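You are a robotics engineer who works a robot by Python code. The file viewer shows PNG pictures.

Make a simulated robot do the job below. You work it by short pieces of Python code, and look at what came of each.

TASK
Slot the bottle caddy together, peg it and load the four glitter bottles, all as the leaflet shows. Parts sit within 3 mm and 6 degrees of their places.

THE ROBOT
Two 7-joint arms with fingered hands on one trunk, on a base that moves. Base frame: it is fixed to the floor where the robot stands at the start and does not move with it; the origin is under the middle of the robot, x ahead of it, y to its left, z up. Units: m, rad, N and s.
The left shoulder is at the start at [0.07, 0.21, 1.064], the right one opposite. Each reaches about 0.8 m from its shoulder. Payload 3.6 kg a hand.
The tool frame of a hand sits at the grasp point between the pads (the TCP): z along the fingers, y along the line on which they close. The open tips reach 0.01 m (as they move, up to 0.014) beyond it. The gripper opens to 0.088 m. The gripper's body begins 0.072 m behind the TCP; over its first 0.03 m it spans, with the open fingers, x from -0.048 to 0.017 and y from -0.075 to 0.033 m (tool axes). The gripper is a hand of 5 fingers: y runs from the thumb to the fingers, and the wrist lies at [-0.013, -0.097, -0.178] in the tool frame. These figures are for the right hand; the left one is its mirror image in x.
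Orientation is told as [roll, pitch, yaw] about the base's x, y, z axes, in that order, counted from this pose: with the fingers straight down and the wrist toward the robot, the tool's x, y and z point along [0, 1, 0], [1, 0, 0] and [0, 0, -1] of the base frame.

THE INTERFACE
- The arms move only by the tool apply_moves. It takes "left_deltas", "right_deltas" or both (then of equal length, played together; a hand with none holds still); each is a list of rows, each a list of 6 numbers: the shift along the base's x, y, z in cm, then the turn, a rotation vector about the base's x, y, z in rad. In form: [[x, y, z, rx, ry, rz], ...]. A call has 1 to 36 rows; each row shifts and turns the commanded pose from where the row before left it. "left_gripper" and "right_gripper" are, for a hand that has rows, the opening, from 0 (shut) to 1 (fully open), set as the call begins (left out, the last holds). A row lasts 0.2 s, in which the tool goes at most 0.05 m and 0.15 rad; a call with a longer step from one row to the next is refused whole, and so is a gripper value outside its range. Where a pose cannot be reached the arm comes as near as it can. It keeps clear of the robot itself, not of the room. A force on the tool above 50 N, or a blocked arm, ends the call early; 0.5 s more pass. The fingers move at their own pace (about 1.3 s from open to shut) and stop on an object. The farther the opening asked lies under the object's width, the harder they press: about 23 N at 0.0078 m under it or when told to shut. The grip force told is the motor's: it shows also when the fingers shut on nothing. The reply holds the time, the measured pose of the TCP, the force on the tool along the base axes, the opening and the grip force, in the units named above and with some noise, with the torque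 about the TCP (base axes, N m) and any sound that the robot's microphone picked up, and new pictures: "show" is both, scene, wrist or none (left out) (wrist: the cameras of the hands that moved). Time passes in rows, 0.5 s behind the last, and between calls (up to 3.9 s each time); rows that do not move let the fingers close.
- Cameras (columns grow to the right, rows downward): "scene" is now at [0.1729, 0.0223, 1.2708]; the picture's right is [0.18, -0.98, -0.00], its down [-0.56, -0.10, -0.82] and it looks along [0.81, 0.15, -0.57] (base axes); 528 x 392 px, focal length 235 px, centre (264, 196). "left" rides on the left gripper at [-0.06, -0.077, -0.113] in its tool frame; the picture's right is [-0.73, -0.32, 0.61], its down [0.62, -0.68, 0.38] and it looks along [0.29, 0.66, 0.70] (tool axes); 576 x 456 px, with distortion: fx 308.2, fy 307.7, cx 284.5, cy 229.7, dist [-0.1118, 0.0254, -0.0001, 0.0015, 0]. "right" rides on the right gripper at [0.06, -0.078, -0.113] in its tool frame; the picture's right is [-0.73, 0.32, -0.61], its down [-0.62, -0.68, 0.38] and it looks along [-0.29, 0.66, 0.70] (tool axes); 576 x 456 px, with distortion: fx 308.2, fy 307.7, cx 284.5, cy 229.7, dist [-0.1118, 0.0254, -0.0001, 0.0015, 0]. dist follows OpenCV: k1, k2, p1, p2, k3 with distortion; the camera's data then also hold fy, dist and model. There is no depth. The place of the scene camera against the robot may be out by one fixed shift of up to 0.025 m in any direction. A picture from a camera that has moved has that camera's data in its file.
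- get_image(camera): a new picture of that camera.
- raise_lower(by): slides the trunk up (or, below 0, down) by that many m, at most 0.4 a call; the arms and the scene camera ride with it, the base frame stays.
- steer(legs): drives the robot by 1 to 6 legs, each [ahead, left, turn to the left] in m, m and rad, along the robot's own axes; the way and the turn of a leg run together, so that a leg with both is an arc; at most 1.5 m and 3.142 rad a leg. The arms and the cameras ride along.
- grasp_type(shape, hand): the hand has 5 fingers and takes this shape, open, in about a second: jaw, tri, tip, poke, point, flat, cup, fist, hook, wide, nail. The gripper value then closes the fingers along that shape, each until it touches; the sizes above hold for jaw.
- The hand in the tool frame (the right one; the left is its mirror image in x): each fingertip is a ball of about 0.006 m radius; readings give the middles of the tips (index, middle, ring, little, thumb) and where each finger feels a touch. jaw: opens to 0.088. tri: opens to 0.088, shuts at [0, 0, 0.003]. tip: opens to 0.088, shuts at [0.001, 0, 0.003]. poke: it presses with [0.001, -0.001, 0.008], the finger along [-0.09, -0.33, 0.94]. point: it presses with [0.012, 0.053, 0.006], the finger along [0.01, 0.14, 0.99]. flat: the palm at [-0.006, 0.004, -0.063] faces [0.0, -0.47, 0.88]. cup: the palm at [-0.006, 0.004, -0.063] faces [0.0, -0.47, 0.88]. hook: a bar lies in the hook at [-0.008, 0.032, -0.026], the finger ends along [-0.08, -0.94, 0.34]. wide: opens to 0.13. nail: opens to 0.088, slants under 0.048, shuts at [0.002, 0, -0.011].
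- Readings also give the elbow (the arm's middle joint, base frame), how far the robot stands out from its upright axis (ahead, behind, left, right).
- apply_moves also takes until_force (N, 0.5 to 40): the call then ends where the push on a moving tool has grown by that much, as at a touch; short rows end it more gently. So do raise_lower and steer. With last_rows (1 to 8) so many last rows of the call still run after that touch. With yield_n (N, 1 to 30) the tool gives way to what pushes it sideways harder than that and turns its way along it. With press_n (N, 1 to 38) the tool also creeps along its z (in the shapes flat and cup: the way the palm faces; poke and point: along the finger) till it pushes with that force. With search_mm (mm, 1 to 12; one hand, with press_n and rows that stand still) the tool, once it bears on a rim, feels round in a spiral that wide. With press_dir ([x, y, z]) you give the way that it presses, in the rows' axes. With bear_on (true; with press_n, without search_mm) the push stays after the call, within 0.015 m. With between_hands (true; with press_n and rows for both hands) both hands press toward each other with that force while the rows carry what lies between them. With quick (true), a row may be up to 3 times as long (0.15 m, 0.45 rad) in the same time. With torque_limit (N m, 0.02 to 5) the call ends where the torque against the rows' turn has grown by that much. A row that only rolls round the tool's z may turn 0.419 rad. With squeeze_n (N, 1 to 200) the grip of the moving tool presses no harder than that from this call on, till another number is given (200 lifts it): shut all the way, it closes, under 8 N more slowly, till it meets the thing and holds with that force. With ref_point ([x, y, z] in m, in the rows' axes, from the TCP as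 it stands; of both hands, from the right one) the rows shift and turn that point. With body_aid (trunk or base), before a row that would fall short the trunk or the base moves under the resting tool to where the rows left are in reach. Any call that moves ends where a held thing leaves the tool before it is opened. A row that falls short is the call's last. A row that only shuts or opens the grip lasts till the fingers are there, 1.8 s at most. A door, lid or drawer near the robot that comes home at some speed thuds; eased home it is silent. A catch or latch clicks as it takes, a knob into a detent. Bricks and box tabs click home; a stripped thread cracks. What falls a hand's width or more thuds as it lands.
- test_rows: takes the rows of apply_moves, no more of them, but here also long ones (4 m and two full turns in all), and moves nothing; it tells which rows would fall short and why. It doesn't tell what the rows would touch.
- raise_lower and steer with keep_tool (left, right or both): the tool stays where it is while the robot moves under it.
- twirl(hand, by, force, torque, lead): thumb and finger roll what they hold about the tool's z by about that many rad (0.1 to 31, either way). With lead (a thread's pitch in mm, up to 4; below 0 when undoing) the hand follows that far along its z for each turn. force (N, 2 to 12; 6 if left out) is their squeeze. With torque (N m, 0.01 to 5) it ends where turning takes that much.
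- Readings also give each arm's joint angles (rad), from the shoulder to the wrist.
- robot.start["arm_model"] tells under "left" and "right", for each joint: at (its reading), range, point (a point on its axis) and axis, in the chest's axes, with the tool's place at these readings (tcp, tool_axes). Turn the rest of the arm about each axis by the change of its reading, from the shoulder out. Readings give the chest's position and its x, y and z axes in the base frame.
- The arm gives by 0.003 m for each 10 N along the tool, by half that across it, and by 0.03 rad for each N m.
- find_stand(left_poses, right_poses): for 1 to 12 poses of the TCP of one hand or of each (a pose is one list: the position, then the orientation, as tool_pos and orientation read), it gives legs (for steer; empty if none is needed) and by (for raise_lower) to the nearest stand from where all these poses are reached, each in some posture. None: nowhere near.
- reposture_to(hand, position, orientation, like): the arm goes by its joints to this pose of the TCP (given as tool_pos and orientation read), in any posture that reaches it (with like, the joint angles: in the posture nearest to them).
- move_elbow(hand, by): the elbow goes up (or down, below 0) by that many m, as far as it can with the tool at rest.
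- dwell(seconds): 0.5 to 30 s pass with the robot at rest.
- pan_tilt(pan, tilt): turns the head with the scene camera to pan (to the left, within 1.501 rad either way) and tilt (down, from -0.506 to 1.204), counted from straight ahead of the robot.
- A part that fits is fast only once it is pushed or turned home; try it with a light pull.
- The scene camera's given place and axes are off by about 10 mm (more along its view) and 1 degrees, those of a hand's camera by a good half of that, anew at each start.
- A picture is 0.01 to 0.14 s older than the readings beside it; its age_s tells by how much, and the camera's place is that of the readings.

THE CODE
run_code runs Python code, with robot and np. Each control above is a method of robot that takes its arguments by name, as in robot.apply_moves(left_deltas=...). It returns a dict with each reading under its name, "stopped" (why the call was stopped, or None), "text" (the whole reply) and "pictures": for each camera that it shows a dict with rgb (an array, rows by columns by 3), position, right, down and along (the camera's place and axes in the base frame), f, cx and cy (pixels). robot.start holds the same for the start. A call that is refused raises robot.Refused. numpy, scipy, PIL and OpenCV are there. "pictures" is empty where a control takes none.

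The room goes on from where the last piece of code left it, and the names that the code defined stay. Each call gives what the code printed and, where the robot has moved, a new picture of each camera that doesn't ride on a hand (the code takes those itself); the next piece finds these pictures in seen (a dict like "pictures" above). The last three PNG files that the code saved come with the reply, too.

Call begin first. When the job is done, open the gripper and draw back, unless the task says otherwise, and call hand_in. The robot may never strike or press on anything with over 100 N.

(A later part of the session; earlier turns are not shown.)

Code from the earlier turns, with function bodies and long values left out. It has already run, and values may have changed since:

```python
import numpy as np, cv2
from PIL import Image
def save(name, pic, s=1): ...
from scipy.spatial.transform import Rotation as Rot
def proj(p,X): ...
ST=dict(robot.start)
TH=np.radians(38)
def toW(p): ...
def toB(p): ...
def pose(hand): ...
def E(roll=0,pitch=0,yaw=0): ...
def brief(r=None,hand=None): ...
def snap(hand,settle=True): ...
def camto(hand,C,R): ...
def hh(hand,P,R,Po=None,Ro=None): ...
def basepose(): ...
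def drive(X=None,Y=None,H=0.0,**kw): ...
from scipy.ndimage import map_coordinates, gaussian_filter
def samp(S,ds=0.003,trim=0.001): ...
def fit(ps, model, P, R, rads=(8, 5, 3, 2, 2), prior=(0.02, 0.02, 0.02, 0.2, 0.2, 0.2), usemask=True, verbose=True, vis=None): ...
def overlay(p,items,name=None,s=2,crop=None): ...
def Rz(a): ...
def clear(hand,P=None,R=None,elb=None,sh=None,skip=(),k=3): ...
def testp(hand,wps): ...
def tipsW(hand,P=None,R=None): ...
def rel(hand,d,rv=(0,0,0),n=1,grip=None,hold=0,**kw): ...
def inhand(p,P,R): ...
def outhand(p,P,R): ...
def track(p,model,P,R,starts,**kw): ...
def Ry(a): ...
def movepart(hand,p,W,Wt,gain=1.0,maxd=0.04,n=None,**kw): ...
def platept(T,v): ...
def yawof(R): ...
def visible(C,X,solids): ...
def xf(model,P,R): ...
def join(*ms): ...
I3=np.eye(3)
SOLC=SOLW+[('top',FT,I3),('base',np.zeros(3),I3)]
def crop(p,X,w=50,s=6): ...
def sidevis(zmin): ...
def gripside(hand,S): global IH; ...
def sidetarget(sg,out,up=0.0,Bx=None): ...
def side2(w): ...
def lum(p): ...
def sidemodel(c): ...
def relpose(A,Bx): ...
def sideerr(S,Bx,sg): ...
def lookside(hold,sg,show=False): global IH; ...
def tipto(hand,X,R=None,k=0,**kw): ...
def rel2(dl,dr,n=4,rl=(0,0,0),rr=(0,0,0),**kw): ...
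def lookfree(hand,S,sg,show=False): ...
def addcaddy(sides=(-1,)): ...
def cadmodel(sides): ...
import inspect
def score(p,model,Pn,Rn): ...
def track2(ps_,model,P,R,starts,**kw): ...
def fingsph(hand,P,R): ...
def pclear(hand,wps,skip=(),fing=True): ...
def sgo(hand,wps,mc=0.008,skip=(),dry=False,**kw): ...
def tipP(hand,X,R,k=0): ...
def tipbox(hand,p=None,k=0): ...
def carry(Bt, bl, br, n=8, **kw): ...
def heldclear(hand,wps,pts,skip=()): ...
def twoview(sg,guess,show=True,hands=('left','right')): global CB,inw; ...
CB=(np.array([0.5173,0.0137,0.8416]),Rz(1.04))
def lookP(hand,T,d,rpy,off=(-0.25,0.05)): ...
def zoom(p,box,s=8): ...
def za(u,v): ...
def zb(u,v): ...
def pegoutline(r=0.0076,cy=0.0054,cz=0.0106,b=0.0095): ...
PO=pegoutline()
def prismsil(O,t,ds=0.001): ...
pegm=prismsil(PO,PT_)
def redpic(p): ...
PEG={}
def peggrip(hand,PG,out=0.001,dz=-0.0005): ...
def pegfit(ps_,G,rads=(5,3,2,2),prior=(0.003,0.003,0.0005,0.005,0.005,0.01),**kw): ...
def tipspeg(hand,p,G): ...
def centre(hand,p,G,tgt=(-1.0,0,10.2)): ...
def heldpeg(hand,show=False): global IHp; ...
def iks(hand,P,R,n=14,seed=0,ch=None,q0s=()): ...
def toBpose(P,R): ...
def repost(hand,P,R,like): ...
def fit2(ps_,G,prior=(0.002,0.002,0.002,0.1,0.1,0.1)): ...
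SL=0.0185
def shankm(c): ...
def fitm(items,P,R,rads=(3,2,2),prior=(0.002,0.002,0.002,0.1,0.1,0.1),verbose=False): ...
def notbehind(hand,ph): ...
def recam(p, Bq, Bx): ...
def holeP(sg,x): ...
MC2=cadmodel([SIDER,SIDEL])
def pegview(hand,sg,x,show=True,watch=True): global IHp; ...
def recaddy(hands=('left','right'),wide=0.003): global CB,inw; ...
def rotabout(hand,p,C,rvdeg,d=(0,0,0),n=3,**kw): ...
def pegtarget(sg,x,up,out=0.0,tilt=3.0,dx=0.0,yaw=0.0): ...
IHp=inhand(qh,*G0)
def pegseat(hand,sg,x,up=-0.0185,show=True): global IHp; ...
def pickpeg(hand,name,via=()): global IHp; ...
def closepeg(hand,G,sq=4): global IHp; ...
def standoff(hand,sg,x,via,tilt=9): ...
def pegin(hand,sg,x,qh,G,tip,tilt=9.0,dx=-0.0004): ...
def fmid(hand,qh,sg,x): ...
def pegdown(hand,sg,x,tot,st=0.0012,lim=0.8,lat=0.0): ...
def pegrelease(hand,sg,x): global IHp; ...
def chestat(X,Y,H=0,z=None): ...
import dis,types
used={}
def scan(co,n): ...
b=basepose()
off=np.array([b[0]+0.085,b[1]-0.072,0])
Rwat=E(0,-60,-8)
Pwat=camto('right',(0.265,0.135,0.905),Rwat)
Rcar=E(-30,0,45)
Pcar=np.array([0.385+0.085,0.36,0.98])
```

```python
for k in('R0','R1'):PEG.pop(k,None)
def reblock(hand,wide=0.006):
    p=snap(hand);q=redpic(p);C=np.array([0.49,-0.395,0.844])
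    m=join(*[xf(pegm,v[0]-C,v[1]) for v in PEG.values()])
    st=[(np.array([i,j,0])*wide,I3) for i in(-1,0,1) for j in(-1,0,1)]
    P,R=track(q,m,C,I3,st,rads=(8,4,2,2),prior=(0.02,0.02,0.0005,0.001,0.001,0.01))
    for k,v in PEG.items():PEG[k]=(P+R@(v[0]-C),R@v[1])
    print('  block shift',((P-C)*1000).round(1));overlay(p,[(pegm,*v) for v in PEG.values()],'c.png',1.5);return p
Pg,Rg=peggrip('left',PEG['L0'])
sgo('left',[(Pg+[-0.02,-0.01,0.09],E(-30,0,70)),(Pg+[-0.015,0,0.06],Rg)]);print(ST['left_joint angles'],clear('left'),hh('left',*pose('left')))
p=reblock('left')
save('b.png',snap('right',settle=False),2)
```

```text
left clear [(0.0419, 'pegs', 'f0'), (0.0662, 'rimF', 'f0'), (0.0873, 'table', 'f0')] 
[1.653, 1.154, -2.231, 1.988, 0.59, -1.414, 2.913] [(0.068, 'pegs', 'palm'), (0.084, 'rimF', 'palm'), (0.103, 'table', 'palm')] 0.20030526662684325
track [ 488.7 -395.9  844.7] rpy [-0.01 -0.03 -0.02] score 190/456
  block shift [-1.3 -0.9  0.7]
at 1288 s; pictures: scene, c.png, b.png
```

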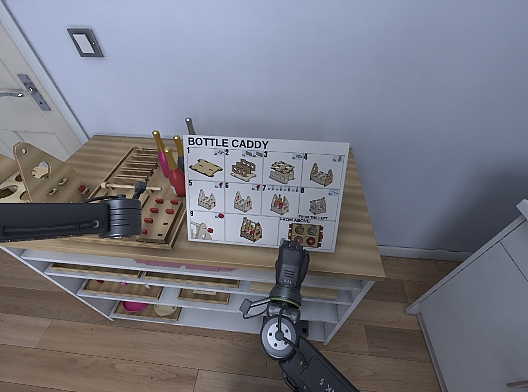

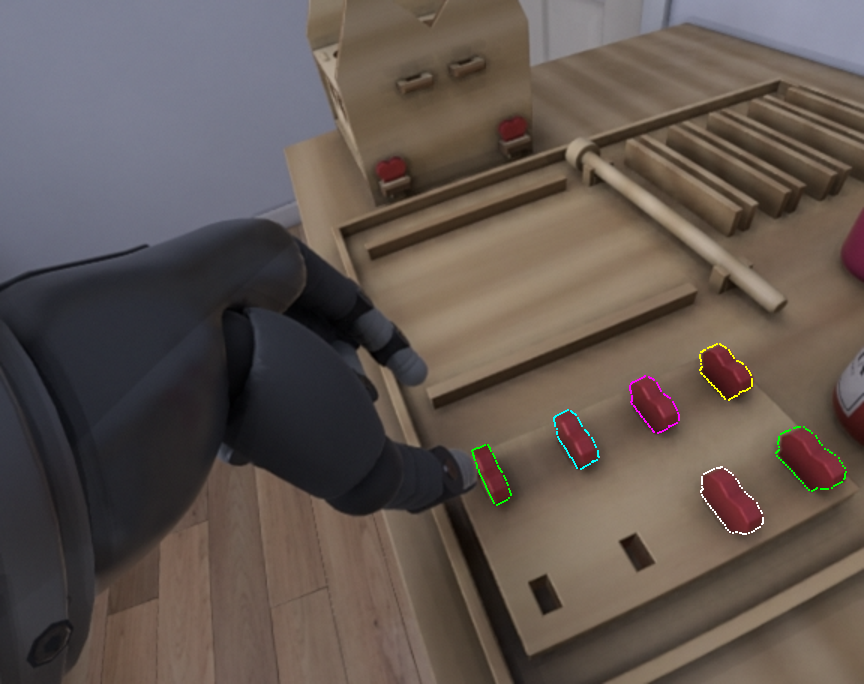

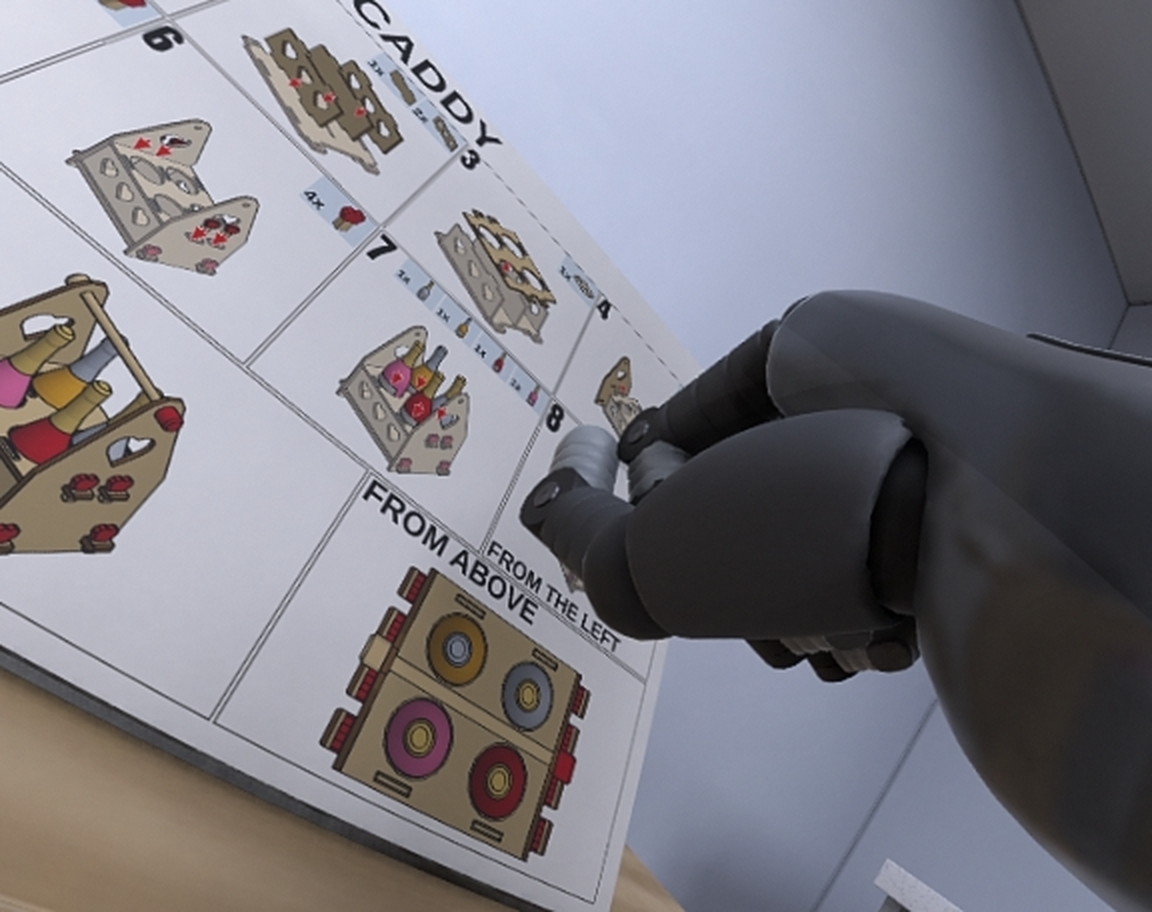

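```python
Pg,Rg=peggrip('left',PEG['L0']);t=testp('left',[(Pg,Rg),(Pg+[0,0,0.03],Rg)]);print(t)
if t[1].startswith('every'):
    p,G=pickpeg('left','L0');print(ST['left_joint angles'])
```

```text
(2, 'every row is in reach')
left clear [(0.0323, 'pegs', 'f0'), (0.0575, 'rimF', 'f0'), (0.0779, 'table', 'f0')] 
gop err [-0.9  0.7  0.2] [ 0.3 -0.2  0.3]
fit [ 425.5 -371.   844.9] rpy [ 0.07 -0.1   0.77] n 39 inl 32 med 0.2
[[-1.5, 21.0, 34.4], [-1.6, -21.4, 34.8]] [(0.031, 'pegs', 'palm'), (0.049, 'rimF', 'palm'), (0.07, 'table', 'palm')]
fit [ 426.7 -371.7  844.9] rpy [ 0.06 -0.07  1.08] n 61 inl 46 med 0.46
[[-1.7, 21.3, 10.8], [-2.0, -21.1, 11.3]] [0.2 0.2 0.1]
fit [ 426.7 -369.9  845. ] rpy [ 0.06 -0.04  1.26] n 57 inl 39 med 0.45
[[-0.6, 21.5, 9.6], [-1.1, -20.9, 10.0]]
[1.421, 1.051, -2.128, 1.801, 0.52, -1.328, 2.971]
at 1296 s; pictures: scene, a.png
```

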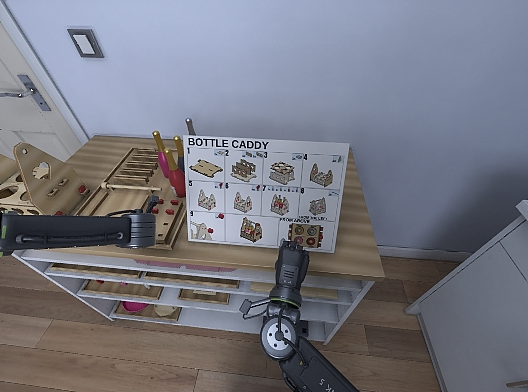

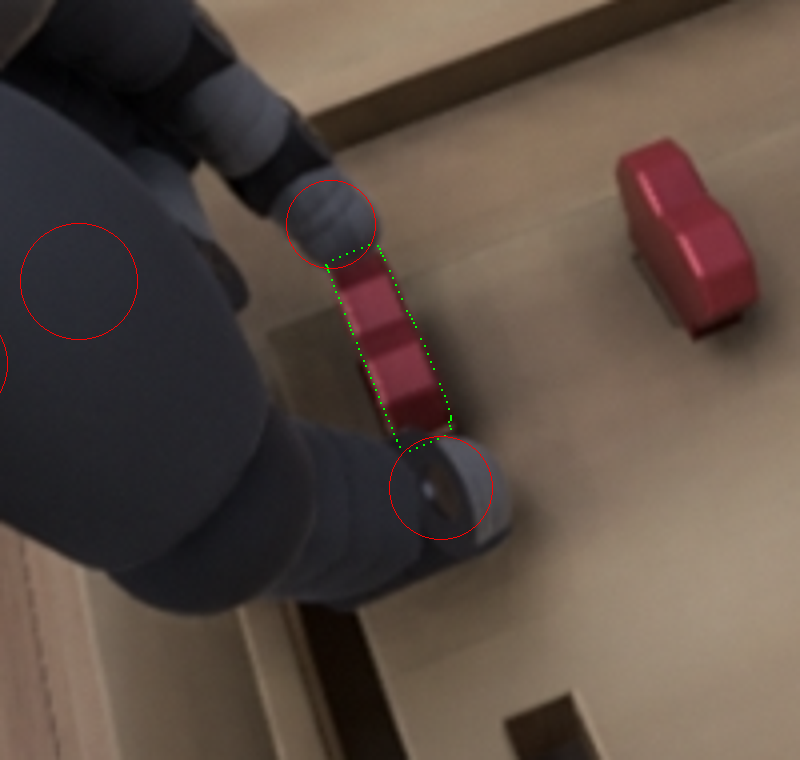

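```python
p,G=closepeg('left',G)
r=rel('left',[0,0,0.006],n=3,until_force=3);p,G=heldpeg('left')
r=rel('left',[0,0,0.02],n=4,until_force=3);p,G=heldpeg('left','a.png');PEG.pop('L0');print(ST['left_joint angles'])
```

```text
fit [ 426.  -369.9  846.3] rpy [0.06 2.41 1.25] n 43 inl 39 med 0.23
gap 0.0209 [[0.5, 17.6, 8.9], [-0.5, -15.7, 8.2]] [[-0.001, 0.0135, 0.0015], None, None, None, [-0.0007, -0.0114, 0.0014]]
fit [ 425.1 -371.1  849.9] rpy [-0.    2.48  0.68] n 42 inl 37 med 0.11
   tips [[0.4, 17.6, 9.1], [-0.3, -15.7, 8.3]] gap 0.0208 gf 4.1 F [-0.  -0.2  0.4] [1, 0, 0, 0, 1]
fit [ 427.3 -371.3  872.1] rpy [-0.08  0.57 -0.4 ] n 41 inl 37 med 0.21
   tips [[-0.1, 17.6, 9.0], [-0.1, -15.7, 8.2]] gap 0.0208 gf 4.3 F [0.3 0.4 0.3] [1, 0, 0, 0, 1]
[1.466, 1.089, -2.1, 1.857, 0.548, -1.372, 2.918]
at 1301 s; pictures: scene, b.png, a.png
```

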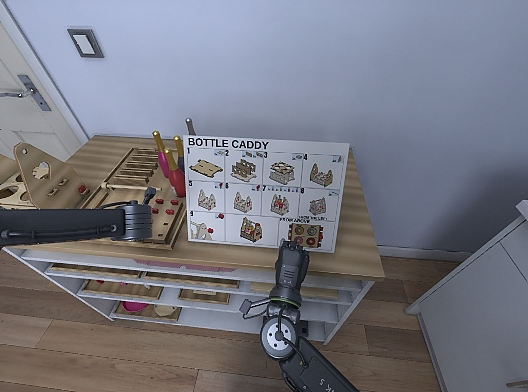

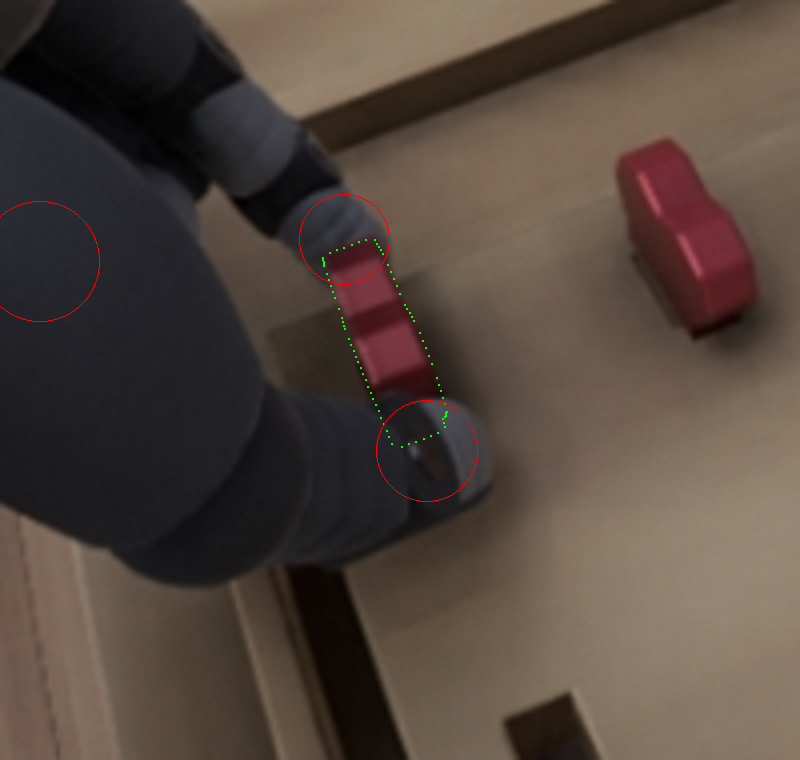

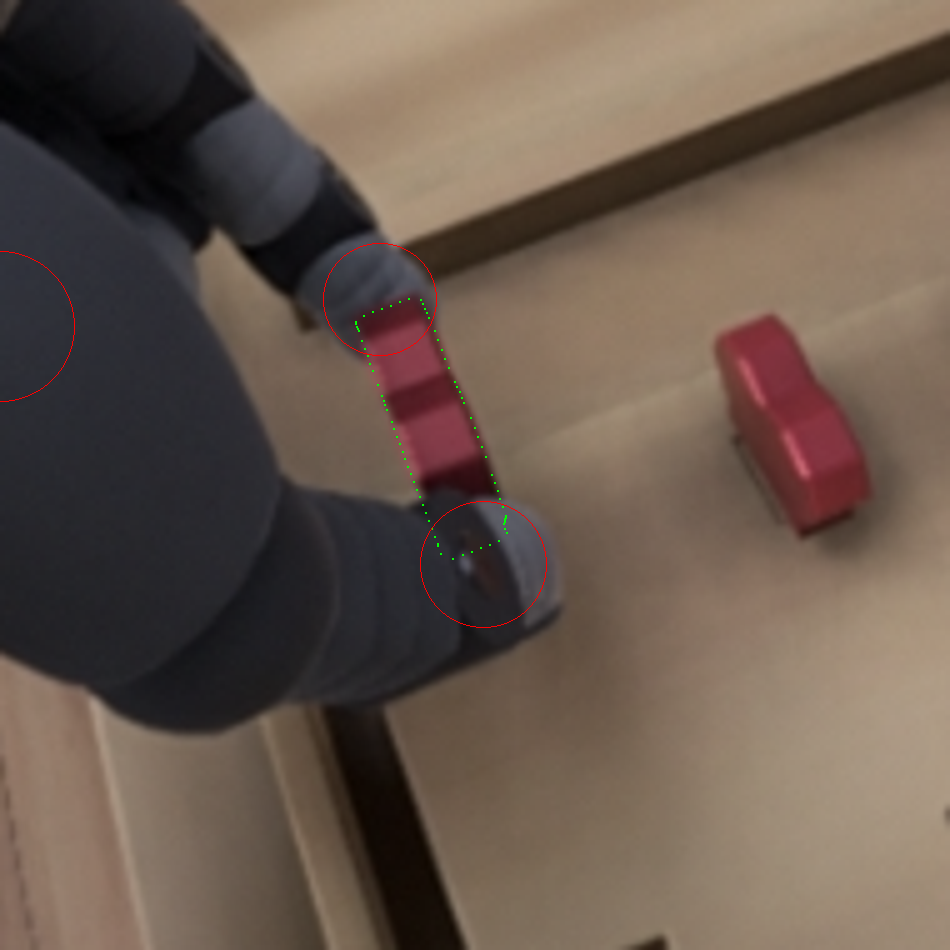

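```python
def toleft():
    PL,RL=pose('left');b=basepose();B_=np.array([b[0],b[1],0])
    w=[(PL+[-0.01,0,0.04],RL),(np.array([0.41,-0.42,0.96]),E(-33,0,45)),(np.array([0.385,b[1]+0.24,0.98]),E(-38,0,0))]
    sgo('left',w,step=0.03);print(ST['left_joint angles'],'hh',hh('left',*pose('left')),clear('left'))
    drive(-0.085,0.072);brief();print(clear('left'),clear('right'))
toleft()
p,G=heldpeg('left')
ps_=recaddy(hands=('right',),wide=0.005);overlay(ps_[0],[(MC2,*CB)],'b.png',2)
```

```text
left clear [(0.0165, 'pegs', 'f4'), (0.0463, 'rimF', 'f4'), (0.0623, 'table', 'f4')] 
[1.798, 1.408, -2.213, 2.086, 1.344, -0.302, 0.96] hh 0.16637121544140998 [(0.095, 'leaflet', 'palm'), (0.112, 'leafstand', 'palm'), (0.126, 'pegs', 'palm')]
base [-0.0849  0.0622 -0.0192] None
left p [0.3876 0.2944 0.9813] rpy [-37.7  -0.1  -1.2] F [-0.2  0.  -0.2] T [0.02 0.02 0.03] gap 0.0197 gf 4.3
right p [0.3856 0.0435 0.9149] rpy [ -0.2 -59.8  -8.6] F [-0.5 -0.3  0.1] T [-0.02  0.01  0.03] gap 0.0806 gf 0.0
[(0.204, 'cs1_1', 'palm'), (0.206, 'caddy', 'palm'), (0.208, 'cs1_2', 'palm')] [(0.066, 'caddy', 'palm'), (0.082, 'cs1_0', 'palm'), (0.091, 'cs1_1', 'palm')]
fit [386.3 291.6 969.9] rpy [ -0.02  -8.86 -92.41] n 11 inl 1 med 0.91
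   tips [[-1.2, 17.0, 9.4], [-0.1, -15.7, 8.2]] gap 0.0197 gf 4.0 F [-0.2  0.2 -0.4] [1, 0, 0, 0, 1]
track2 [516.7  17.2 842.4] rpy [-0.06 -0.03  0.33] [[298.0, 890.0]]
at 1313 s; pictures: scene, b.png
```

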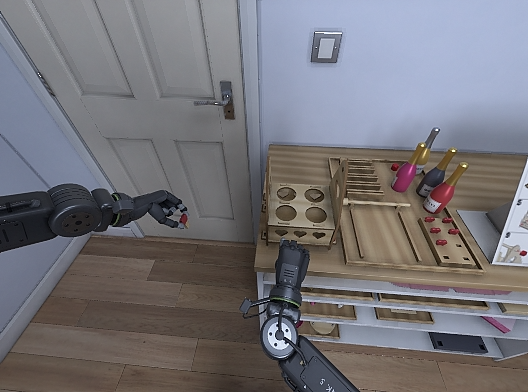

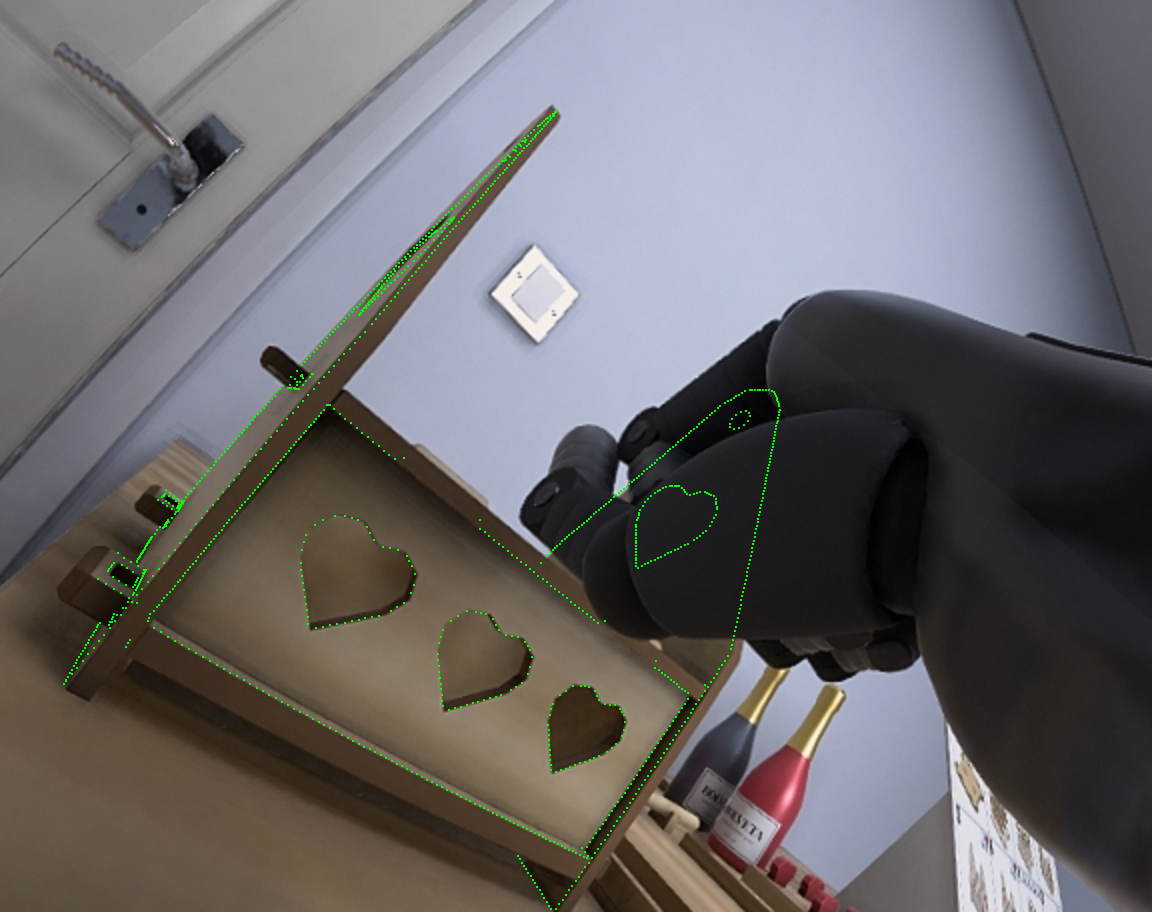

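```python
def redpic(p):
    lum(p);q=dict(p);a=p['rgb'].astype(float)
    q['lum']=np.log(gaussian_filter(np.clip((a[...,0]-a[...,1])/(a[...,0]+20),0,1),0.5)+0.3)
    g=gaussian_filter(a.mean(2),0.7);rb=gaussian_filter(a[...,0]-a[...,2],0.7)/(g+10)
    m=cv2.dilate(cv2.morphologyEx((rb<0.05).astype(np.uint8),cv2.MORPH_OPEN,np.ones((3,3))),np.ones((5,5)))
    if 'tips' in p:
        k=np.zeros_like(m)
        for t,r_ in zip(p['tP']+p['tips'][[0,4]]@p['tR'].T,(0.0075,0.0095)):
            for s_ in(-0.002,0.004,0.01,0.016):
                z=t-s_*p['tR'][:,2];u=proj(p,z);cv2.circle(k,(int(u[0]),int(u[1])),int(r_/np.linalg.norm(z-p['position'])*308),1,-1)
        m=m*k
    q['hm']=m
    return q
Rwat=E(0,-60,-4);Pwat=camto('right',(0.265,0.137,0.905),Rwat)
sgo('right',[(Pwat,Rwat)],mc=0.02)
p,G=heldpeg('left')
qh,G,tip=standoff('left',1,0.058,[(np.array([0.5,0.24,0.93]),E(-38,0,0))]);print(ST['left_joint angles'],hh('left',*pose('left')))
```

```text
right clear [(0.0492, 'cs1_0', 'f4'), (0.0499, 'caddy', 'f4'), (0.0607, 'cs1_1', 'f4')] 
fit [386.1 291.5 971.2] rpy [  0.12  -8.2  -91.92] n 19 inl 19 med 0.22
   tips [[-1.7, 17.9, 6.9], [-0.8, -15.5, 7.0]] gap 0.0189 gf 4.0 F [-0.  -0.4 -0.1] [1, 0, 0, 0, 1]
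rpy [-38.5  -0.    1.1] hh 0.092
left clear [(0.0152, 'cs1_0', 'f4'), (0.0231, 'cs1_2', 'cam'), (0.0264, 'cs1_3', 'cam')] 
  caddy seen [-0.6 -1.  -0.3] [-0.6 -1.3  0.1] 0.28 0.26
  tip[x,out,up] [ 0.7 14.6 12.7] roll -0.9 tilt 9.8 yaw 0.2 ([41, 0, 26], 0.18) fingers [[17.5, 20.4, 38.3], [-13.6, 19.6, 39.4]] gap 0.0209 F [0.3 0.1 0. ]
[(0.02, 'caddy', 'palm'), (0.024, 'cs1_2', 'cam'), (0.027, 'cs1_3', 'cam')]
[1.328, 0.529, -1.899, 1.183, 1.346, -0.178, 1.14] 0.09243762283485948
at 1319 s; pictures: scene, a.png
```

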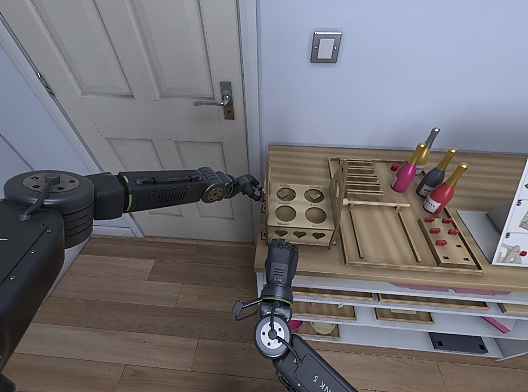

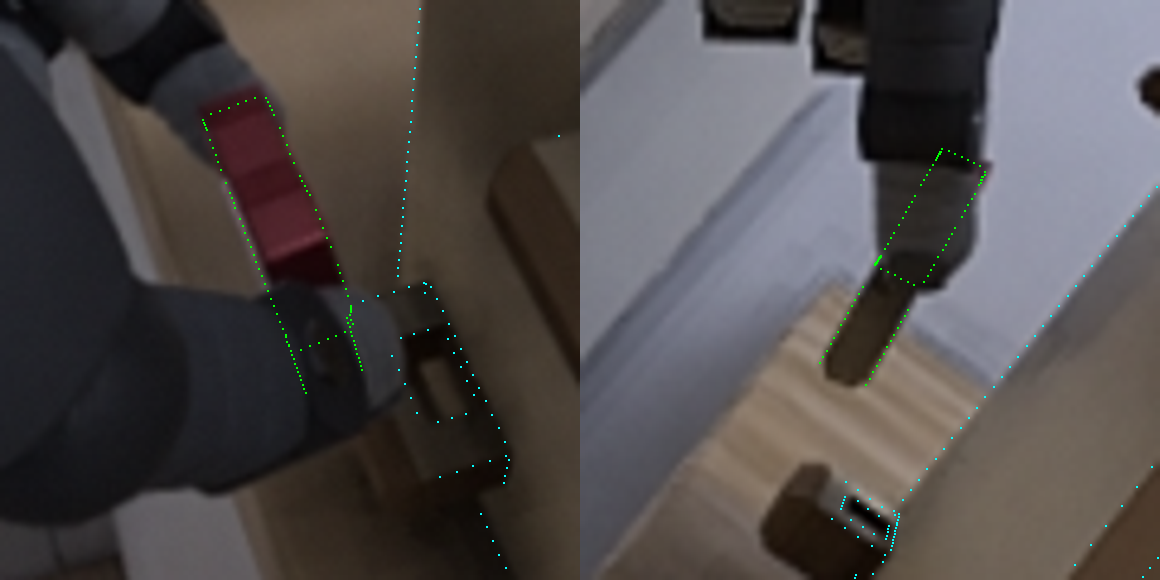

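```python
def redpic(p):
    lum(p);q=dict(p);a=p['rgb'].astype(float)
    q['lum']=np.log(gaussian_filter(np.clip((a[...,0]-a[...,1])/(a[...,0]+20),0,1),0.5)+0.3)
    g=gaussian_filter(a.mean(2),0.7);rb=gaussian_filter(a[...,0]-a[...,2],0.7)/(g+10)
    m=cv2.dilate(cv2.morphologyEx((rb<0.05).astype(np.uint8),cv2.MORPH_OPEN,np.ones((3,3))),np.ones((5,5)))
    if 'tips' in p:
        k=np.zeros_like(m);t=p['tP']+p['tR']@p['tips'][4]
        for s_ in(-0.002,0.004,0.01,0.016):
            z=t-s_*p['tR'][:,2];u=proj(p,z);cv2.circle(k,(int(u[0]),int(u[1])),int(0.0095/np.linalg.norm(z-p['position'])*308),1,-1)
        m=cv2.dilate(m*k,np.ones((3,3)))
    q['hm']=m
    return q
def shankm(c):
    S=[];sx=1 if c[0]>0 else -1;sy=1 if c[1]>0 else -1;a,b=0.0034,0.0058;z0,z1=-0.003,-SL+0.002
    cs=[(sx*a,sy*b),(-sx*a,sy*b)] if abs(c[0])<0.15*abs(c[1]) else [(sx*a,sy*b),(-sx*a,sy*b),(sx*a,-sy*b)]
    for x,y in cs:S.append((np.array([x,y,z0]),np.array([x,y,z1])))
    M,T=samp(S,0.001,0.0003)
    M2,T2=samp([(np.array([-0.0013,sy*0.0043,-SL]),np.array([0.0013,sy*0.0043,-SL]))],0.0003,0.0001)
    return np.vstack([M,M2]),np.vstack([T,T2])
CB=(CB[0]+[-0.0006,-0.0012,0],Rz(0.27));inw=CB[1][:,1]
qh,G,tip=pegview('left',1,0.058,show=False)
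qh,G,tip=pegview('left',1,0.058)
```

```text
caddy seen [-0.2  0.5 -0.1] [-0.  -0.1  0.1] 0.24 0.25
  tip[x,out,up] [ 0.8 15.5 13. ] roll -1.5 tilt 9.1 yaw -1.7 ([55, 14, 34], 0.13) fingers [[17.5, 20.3, 38.1], [-12.4, 20.7, 37.5]] gap 0.02 F [-0.1  0.  -0. ]
  caddy seen [-0.2  0.4 -0.1] [-0.  -0.1  0.1] 0.24 0.25
  tip[x,out,up] [ 0.6 15.6 13.1] roll -1.8 tilt 9.0 yaw -1.9 ([55, 10, 34], 0.14) fingers [[17.5, 20.3, 38.1], [-12.4, 20.8, 37.5]] gap 0.02 F [ 0.1 -0.  -0.1]
at 1320 s; pictures: scene, a.png
```

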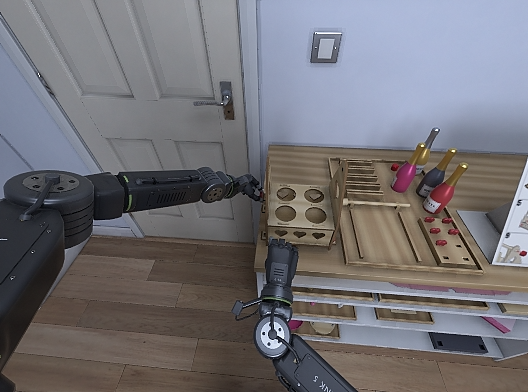

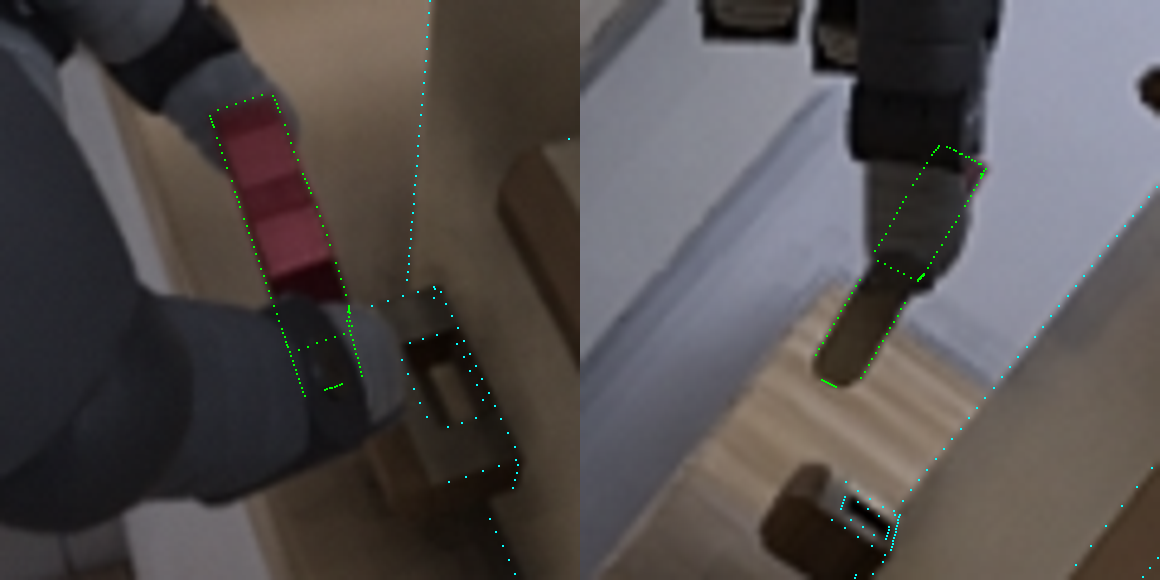

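```python
def pegin(hand,sg,x,qh,G,tip,tilt=9.0,dx=-0.2,out=-0.4):
    r=movepart(hand,qh,G,pegtarget(sg,x,0.005,0.0025,tilt,dx/1000),until_force=2.5)
    qh,G,tip=pegview(hand,sg,x,show=False)
    for i in range(3):
        d=np.array([dx-tip[0],sg*(out-tip[1]),1.8-tip[2]])/1000
        if i and np.abs(d[:2]).max()<0.0005:break
        r=rel(hand,CB[1]@d*(0.85 if i==0 else 1),n=3,hold=1)
        qh,G,tip=pegview(hand,sg,x)
        if np.linalg.norm(toW(ST[hand+'_mean force']))>1.0:break
    print(clear(hand,skip=('caddy',)));return qh,G,tip
qh,G,tip=pegin('left',1,0.058,qh,G,tip)
```

```text
caddy seen [ 0.6  0.1 -0.1] [ 0.  -0.1  0. ] 0.38 0.26
  tip[x,out,up] [-0.8  1.   6.3] roll -0.5 tilt 9.5 yaw 0.8 ([61, 0, 34], 0.17) fingers [[15.4, 7.0, 31.4], [-16.7, 5.1, 31.7]] gap 0.02 F [ 0.3 -0.1  0.1]
  caddy seen [-0.7  1.2 -0.7] [ 0.  -0.2 -0. ] 0.26 0.26
  tip[x,out,up] [1.1 1.3 2.7] roll 2.2 tilt 7.8 yaw -0.0 ([63, 6, 34], 0.3) fingers [[16.3, 6.3, 28.2], [-15.5, 5.6, 27.6]] gap 0.0198 F [ 0.2  0.6 -0.2]
  caddy seen [ 1.1 -0.1 -0.8] [ 0.7 -0.4 -0.6] 0.48 0.2
  tip[x,out,up] [-0.3 -1.1  1.6] roll 2.4 tilt 10.2 yaw -1.4 ([31, 0, 26], 0.27) fingers [[14.7, 5.0, 26.7], [-15.7, 2.7, 26.5]] gap 0.0186 F [-0.2  0.1 -0.2]
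  caddy seen [ 1.   0.7 -1.2] [ 0.7 -0.4 -0.6] 0.41 0.2
  tip[x,out,up] [-0.9 -1.1  2.8] roll 3.3 tilt 12.4 yaw -3.4 ([43, 0, 34], 0.22) fingers [[13.9, 5.6, 27.8], [-16.5, 3.2, 27.5]] gap 0.0186 F [ 0.1 -0.1 -0.7]
[(0.006, 'cs1_2', 'cam'), (0.007, 'cs1_1', 'cam'), (0.019, 'cs1_0', 'palm')]
at 1326 s; pictures: scene, a.png
```

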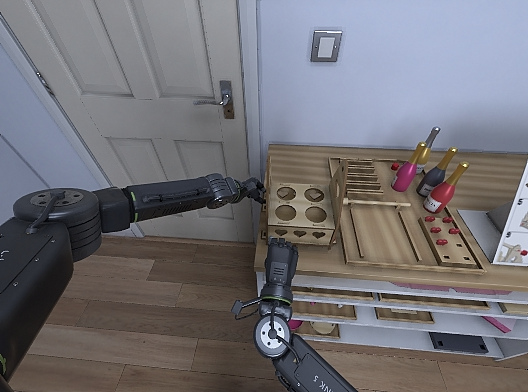

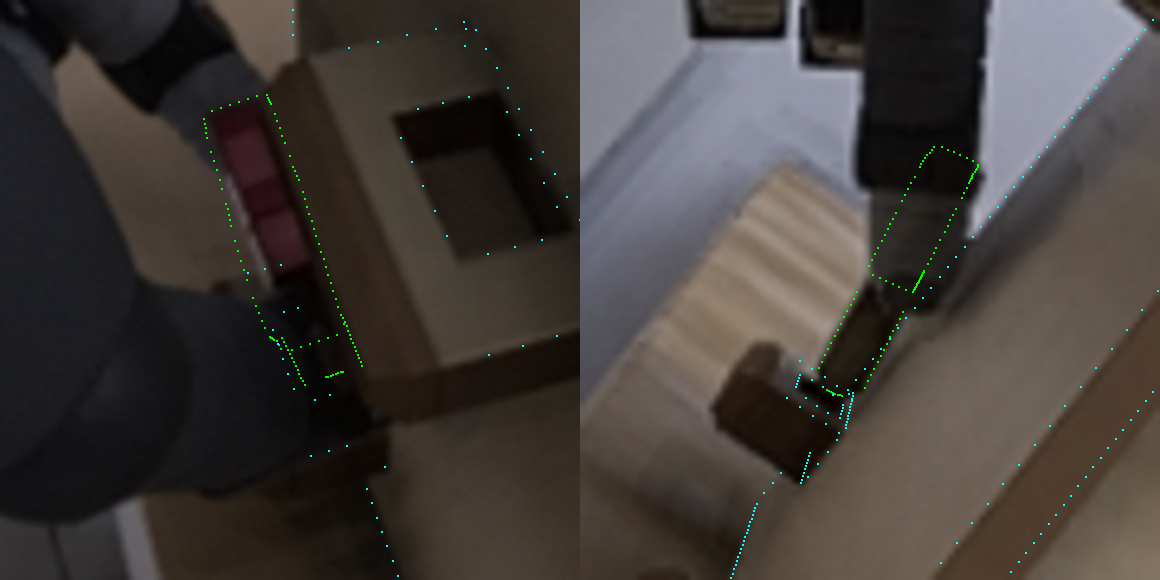

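```python
rel('left',inw*0.008+[0,0,0.002],n=3,hold=1)
def facetm(c):
    O=PO;n=len(O);E_=np.roll(O,-1,0)-O;N=np.c_[E_[:,1],-E_[:,0]];N/=np.linalg.norm(N,axis=1)[:,None]
    d=c[1:]-O;d/=np.linalg.norm(d,axis=1)[:,None];v=(d*N).sum(1)>0.25;S=[]
    for i in range(n):
        j=(i+1)%n
        if v[i] and v[j] and O[j,1]>0.012:S.append((np.r_[-0.0024,O[j]],np.r_[0.0024,O[j]]))
    return samp(S,0.0006,0.0001)
def Rpic(p,hm):
    q=dict(p);q['lum']=np.log(gaussian_filter(p['rgb'][...,0].astype(float),0.6)+8);q['hm']=hm;return q
def caddyvis(p,X):
    return visible((p['position']-CB[0])@CB[1],(X-CB[0])@CB[1],SOLC)&visible((p['position']-CB[0])@CB[1],(X-CB[0])@CB[1]-[0,0.0015*np.sign((X[0]-CB[0])@CB[1][:,1]),0],SOLC)
def bright(p):
    q=dict(p);a=p['rgb'].astype(float)/255;q['rgb']=(255*a**0.6);return q
def pegview(hand,sg,x,show=True,watch=True,prior=(0.0015,0.0015,0.0015,0.05,0.03,0.04)):
    global IHp
    o='left' if hand=='right' else 'right'
    ph=snap(hand);lum(ph);pr_=(0.003,0.003,0.002,0.002,0.002,0.01)
    Bh=fit([ph],MC2,*CB,rads=(5,3,2,2),prior=pr_,verbose=False);qh=recam(ph,Bh,CB)
    G=outhand(qh,*IHp);vis=notbehind(hand,qh);rh=redpic(qh);items=[(rh,pegm,caddyvis),(Rpic(qh,rh['hm']),facetm,caddyvis)]
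    if watch:
        pw=snap(o,settle=False);lum(pw);Bw=fit([pw],MC2,*CB,rads=(5,3,2,2),prior=pr_,verbose=False);qw=recam(pw,Bw,CB)
        rw=redpic(qw);rw['hm']=rw['hm']*0;lw=dict(qw);lw['hm']=rw['hm'];zt=platept(CB,holeP(sg,x))[2]
        items+=[(rw,pegm,vis),(lw,shankm,lambda p,X:vis(p,X)&(X[:,2]>zt+0.0015))]
        print('  caddy seen',((Bh[0]-CB[0])*1000).round(1),((Bw[0]-CB[0])*1000).round(1),round(yawof(Bh[1]),2),round(yawof(Bw[1]),2))
    G,q=fitm(items,*G,rads=(4,3,2,2),prior=prior);IHp=inhand(qh,*G)
    tip=((platept(G,[0,0,-SL])-CB[0])@CB[1]-holeP(sg,x))*[1,sg,1]*1000
    a=Rot.from_matrix((CB[1]@Rz(-sg*90)).T@G[1]).as_euler('xyz',degrees=True)
    ft=fmid(hand,qh,sg,x)
    print('  tip[x,out,up]',tip.round(1),'roll %.1f tilt %.1f yaw %.1f'%(a[0],-a[1],a[2]),q,'fingers',ft.round(1).tolist(),'midx %.1f'%ft[:,0].mean(),'gap',ST[hand+'_finger_gap'],'F',toW(ST[hand+'_mean force']).round(1))
    if show:
        ims=[]
        for q_,w,mm in((qh,50,join(pegm,facetm)),(qw,36,join(pegm,shankm)) if watch else (qh,90,pegm)):
            u=proj(q_,G[0]-[0,0,0.005]);box=(u[0]-w,u[1]-w,u[0]+w,u[1]+w)
            ims.append(overlay(bright(q_),[(mm,*G),(MC2,*CB)],None,290/w,crop=box))
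        I_=Image.new('RGB',(1160,580));I_.paste(ims[0],(0,0));I_.paste(ims[1],(580,0));I_.save('a.png')
    return qh,G,tip
p=snap('left');G0=outhand(p,*IHp);IHp=inhand(p,G0[0]+[0,0.0005,0],CB[1]@Rz(-90)@Ry(-9.3))
for i in range(3):qh,G,tip=pegview('left',1,0.058,show=(i==2))
```

```text
caddy seen [ 1.2 -0.6 -1.1] [ 1.  -0.4 -0.8] 0.44 0.23
  tip[x,out,up] [-0.9  7.6  4.7] roll -0.1 tilt 9.6 yaw 0.8 ([55, 32, 0, 34], 0.27) fingers [[14.6, 13.8, 30.5], [-15.9, 11.5, 30.1]] midx -0.6 gap 0.0186 F [-0.2  0.3 -0.4]
  caddy seen [ 1.1 -0.5 -0.9] [ 0.7 -0.4 -0.7] 0.36 0.21
  tip[x,out,up] [-0.8  7.6  4.6] roll 0.1 tilt 9.6 yaw 0.9 ([56, 32, 0, 34], 0.27) fingers [[14.5, 13.8, 30.4], [-15.9, 11.5, 30.1]] midx -0.7 gap 0.0186 F [-0.2 -0.2  0.7]
  caddy seen [ 1.1 -0.5 -0.9] [ 0.7 -0.4 -0.6] 0.36 0.21
  tip[x,out,up] [-0.6  7.6  4.5] roll 0.2 tilt 9.6 yaw 1.0 ([56, 32, 0, 34], 0.24) fingers [[14.5, 13.8, 30.4], [-15.9, 11.5, 30.1]] midx -0.7 gap 0.0186 F [-0.1  0.1  0.2]
at 1329 s; pictures: scene, a.png
```

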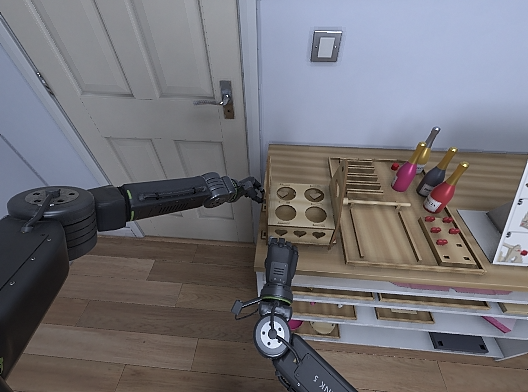

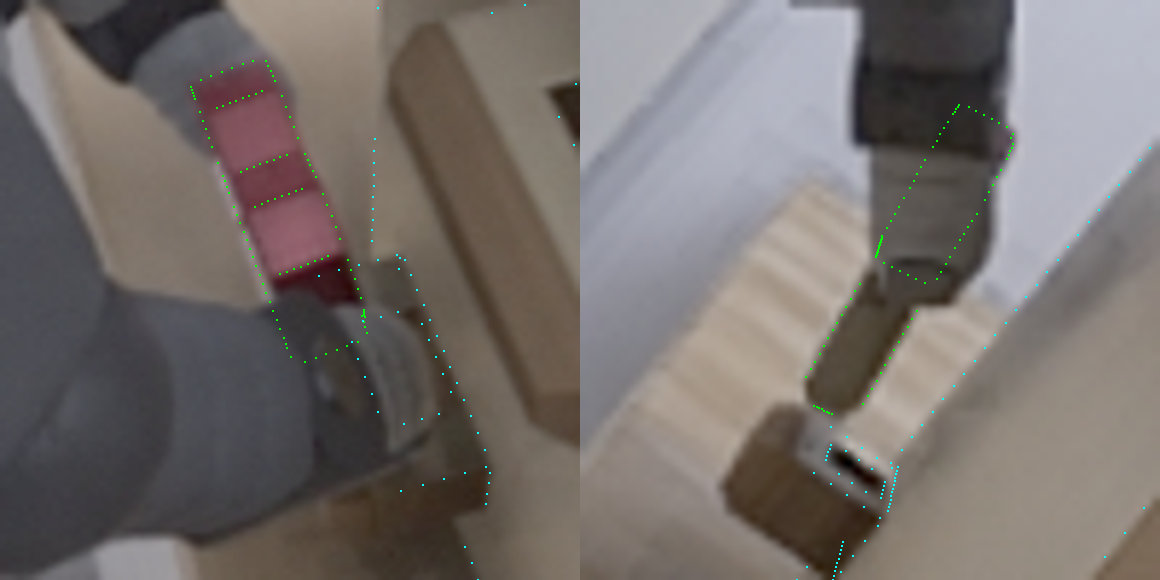

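```python
CB=(CB[0]+[0.0008,-0.0004,-0.0007],Rz(0.25));inw=CB[1][:,1]
qh,G,tip=pegview('left',1,0.058,show=False)
mid=tipsW('left',qh['tP'],qh['tR'])[[0,4]].mean(0)
r=rotabout('left',qh,mid,np.array([-0.7,0,-1.5]),d=CB[1]@np.array([-0.1-tip[0],(2.5-tip[1]),2.5-tip[2]])/1000,n=4,hold=1)
qh,G,tip=pegview('left',1,0.058,show=False)
r=rel('left',CB[1]@np.array([-0.1-tip[0],(-0.4-tip[1]),1.8-tip[2]])/1000,n=3,hold=1)
qh,G,tip=pegview('left',1,0.058)
```

```text
caddy seen [ 0.5 -0.2 -0.4] [0. 0. 0.] 0.46 0.22
  tip[x,out,up] [-0.7  7.5  4.6] roll 0.1 tilt 9.6 yaw 0.8 ([55, 32, 0, 34], 0.23) fingers [[14.5, 13.8, 30.4], [-15.9, 11.5, 30.1]] midx -0.7 gap 0.0186 F [-0.  -0.   0.4]
  caddy seen [-0.1 -0.4  0. ] [ 0.2 -0.  -0.1] 0.43 0.24
  tip[x,out,up] [-0.4  1.7  2. ] roll 0.0 tilt 10.6 yaw -0.4 ([56, 32, 0, 34], 0.28) fingers [[15.0, 8.0, 27.8], [-15.5, 6.4, 27.5]] midx -0.2 gap 0.0184 F [-0.1 -0.1 -0.3]
  caddy seen [ 0.1 -0.6 -0.3] [-0.1 -0.   0. ] 0.44 0.2
  tip[x,out,up] [-1.  -1.4  2.9] roll -0.1 tilt 13.0 yaw -0.0 ([30, 22, 0, 34], 0.31) fingers [[14.5, 6.3, 27.8], [-16.4, 3.7, 29.2]] midx -0.9 gap 0.0177 F [-0.1  0.3  0.2]
at 1333 s; pictures: scene, a.png
```

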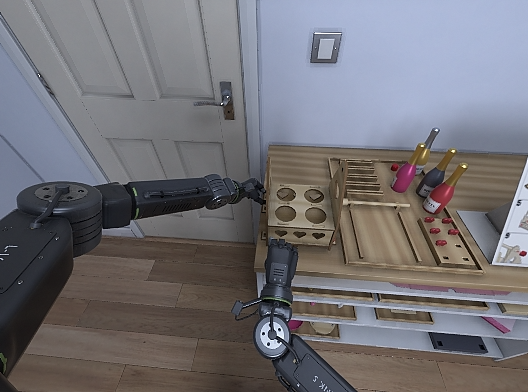

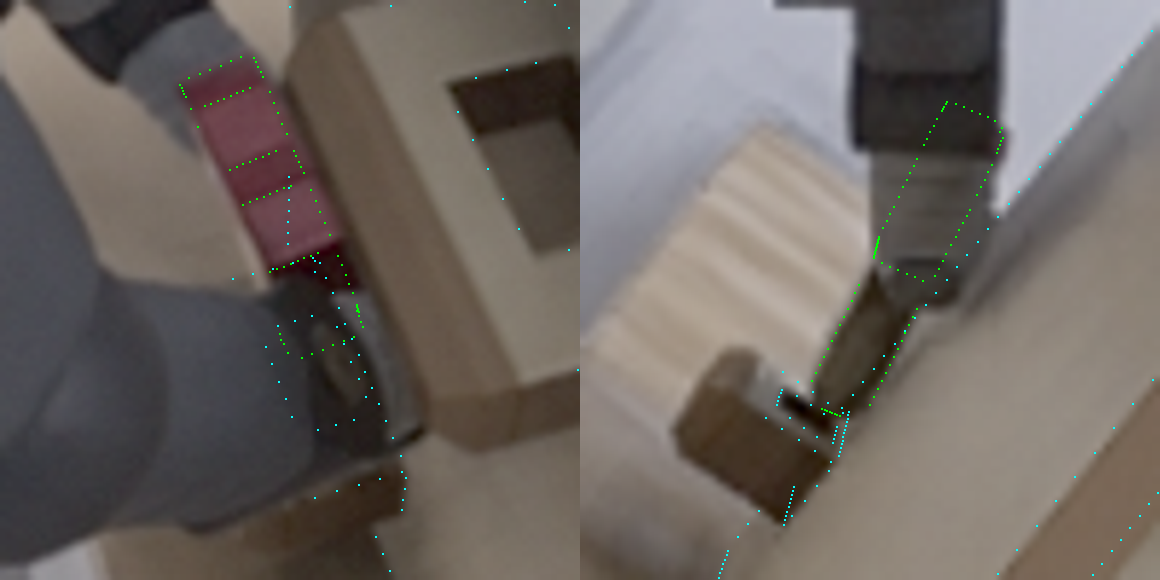

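```python
r=rel('left',CB[1]@np.array([0.7,0.8,-1.5])/1000,n=2,hold=1)
qh,G,tip=pegview('left',1,0.058,show=False)
if abs(tip[1]+0.5)<0.8: qh,G,tip=pegdown('left',1,0.058,tip[2]/1000+0.002)
```

```text
caddy seen [-0.7 -0.5 -0.1] [-0. -0. -0.] 0.43 0.21
  tip[x,out,up] [ 0.  -0.5  1. ] roll -0.9 tilt 11.4 yaw -0.7 ([31, 26, 5, 26], 0.22) fingers [[15.5, 6.1, 26.7], [-15.9, 6.4, 26.8]] midx -0.2 gap 0.0201 F [-0.2 -0.2 -0.2]
   down 1.0 [ 0.3 -0.1  0.1] 0.0201
   down 2.0 [ 0.3 -0.2  0.2] 0.0201
   down 3.0 [ 0.2  0.1 -0.2] 0.0199
  caddy seen [ 0.1 -0.5 -0.4] [-0.1  0.1  0. ] 0.45 0.22
  tip[x,out,up] [-0.  -0.8 -2.7] roll -0.6 tilt 12.1 yaw 0.2 ([16, 11, 3, 22], 0.11) fingers [[14.7, 5.2, 23.2], [-13.6, 5.8, 23.3]] midx 0.6 gap 0.0199 F [-0.1  0.   0.3]
at 1339 s; pictures: scene, a.png
```

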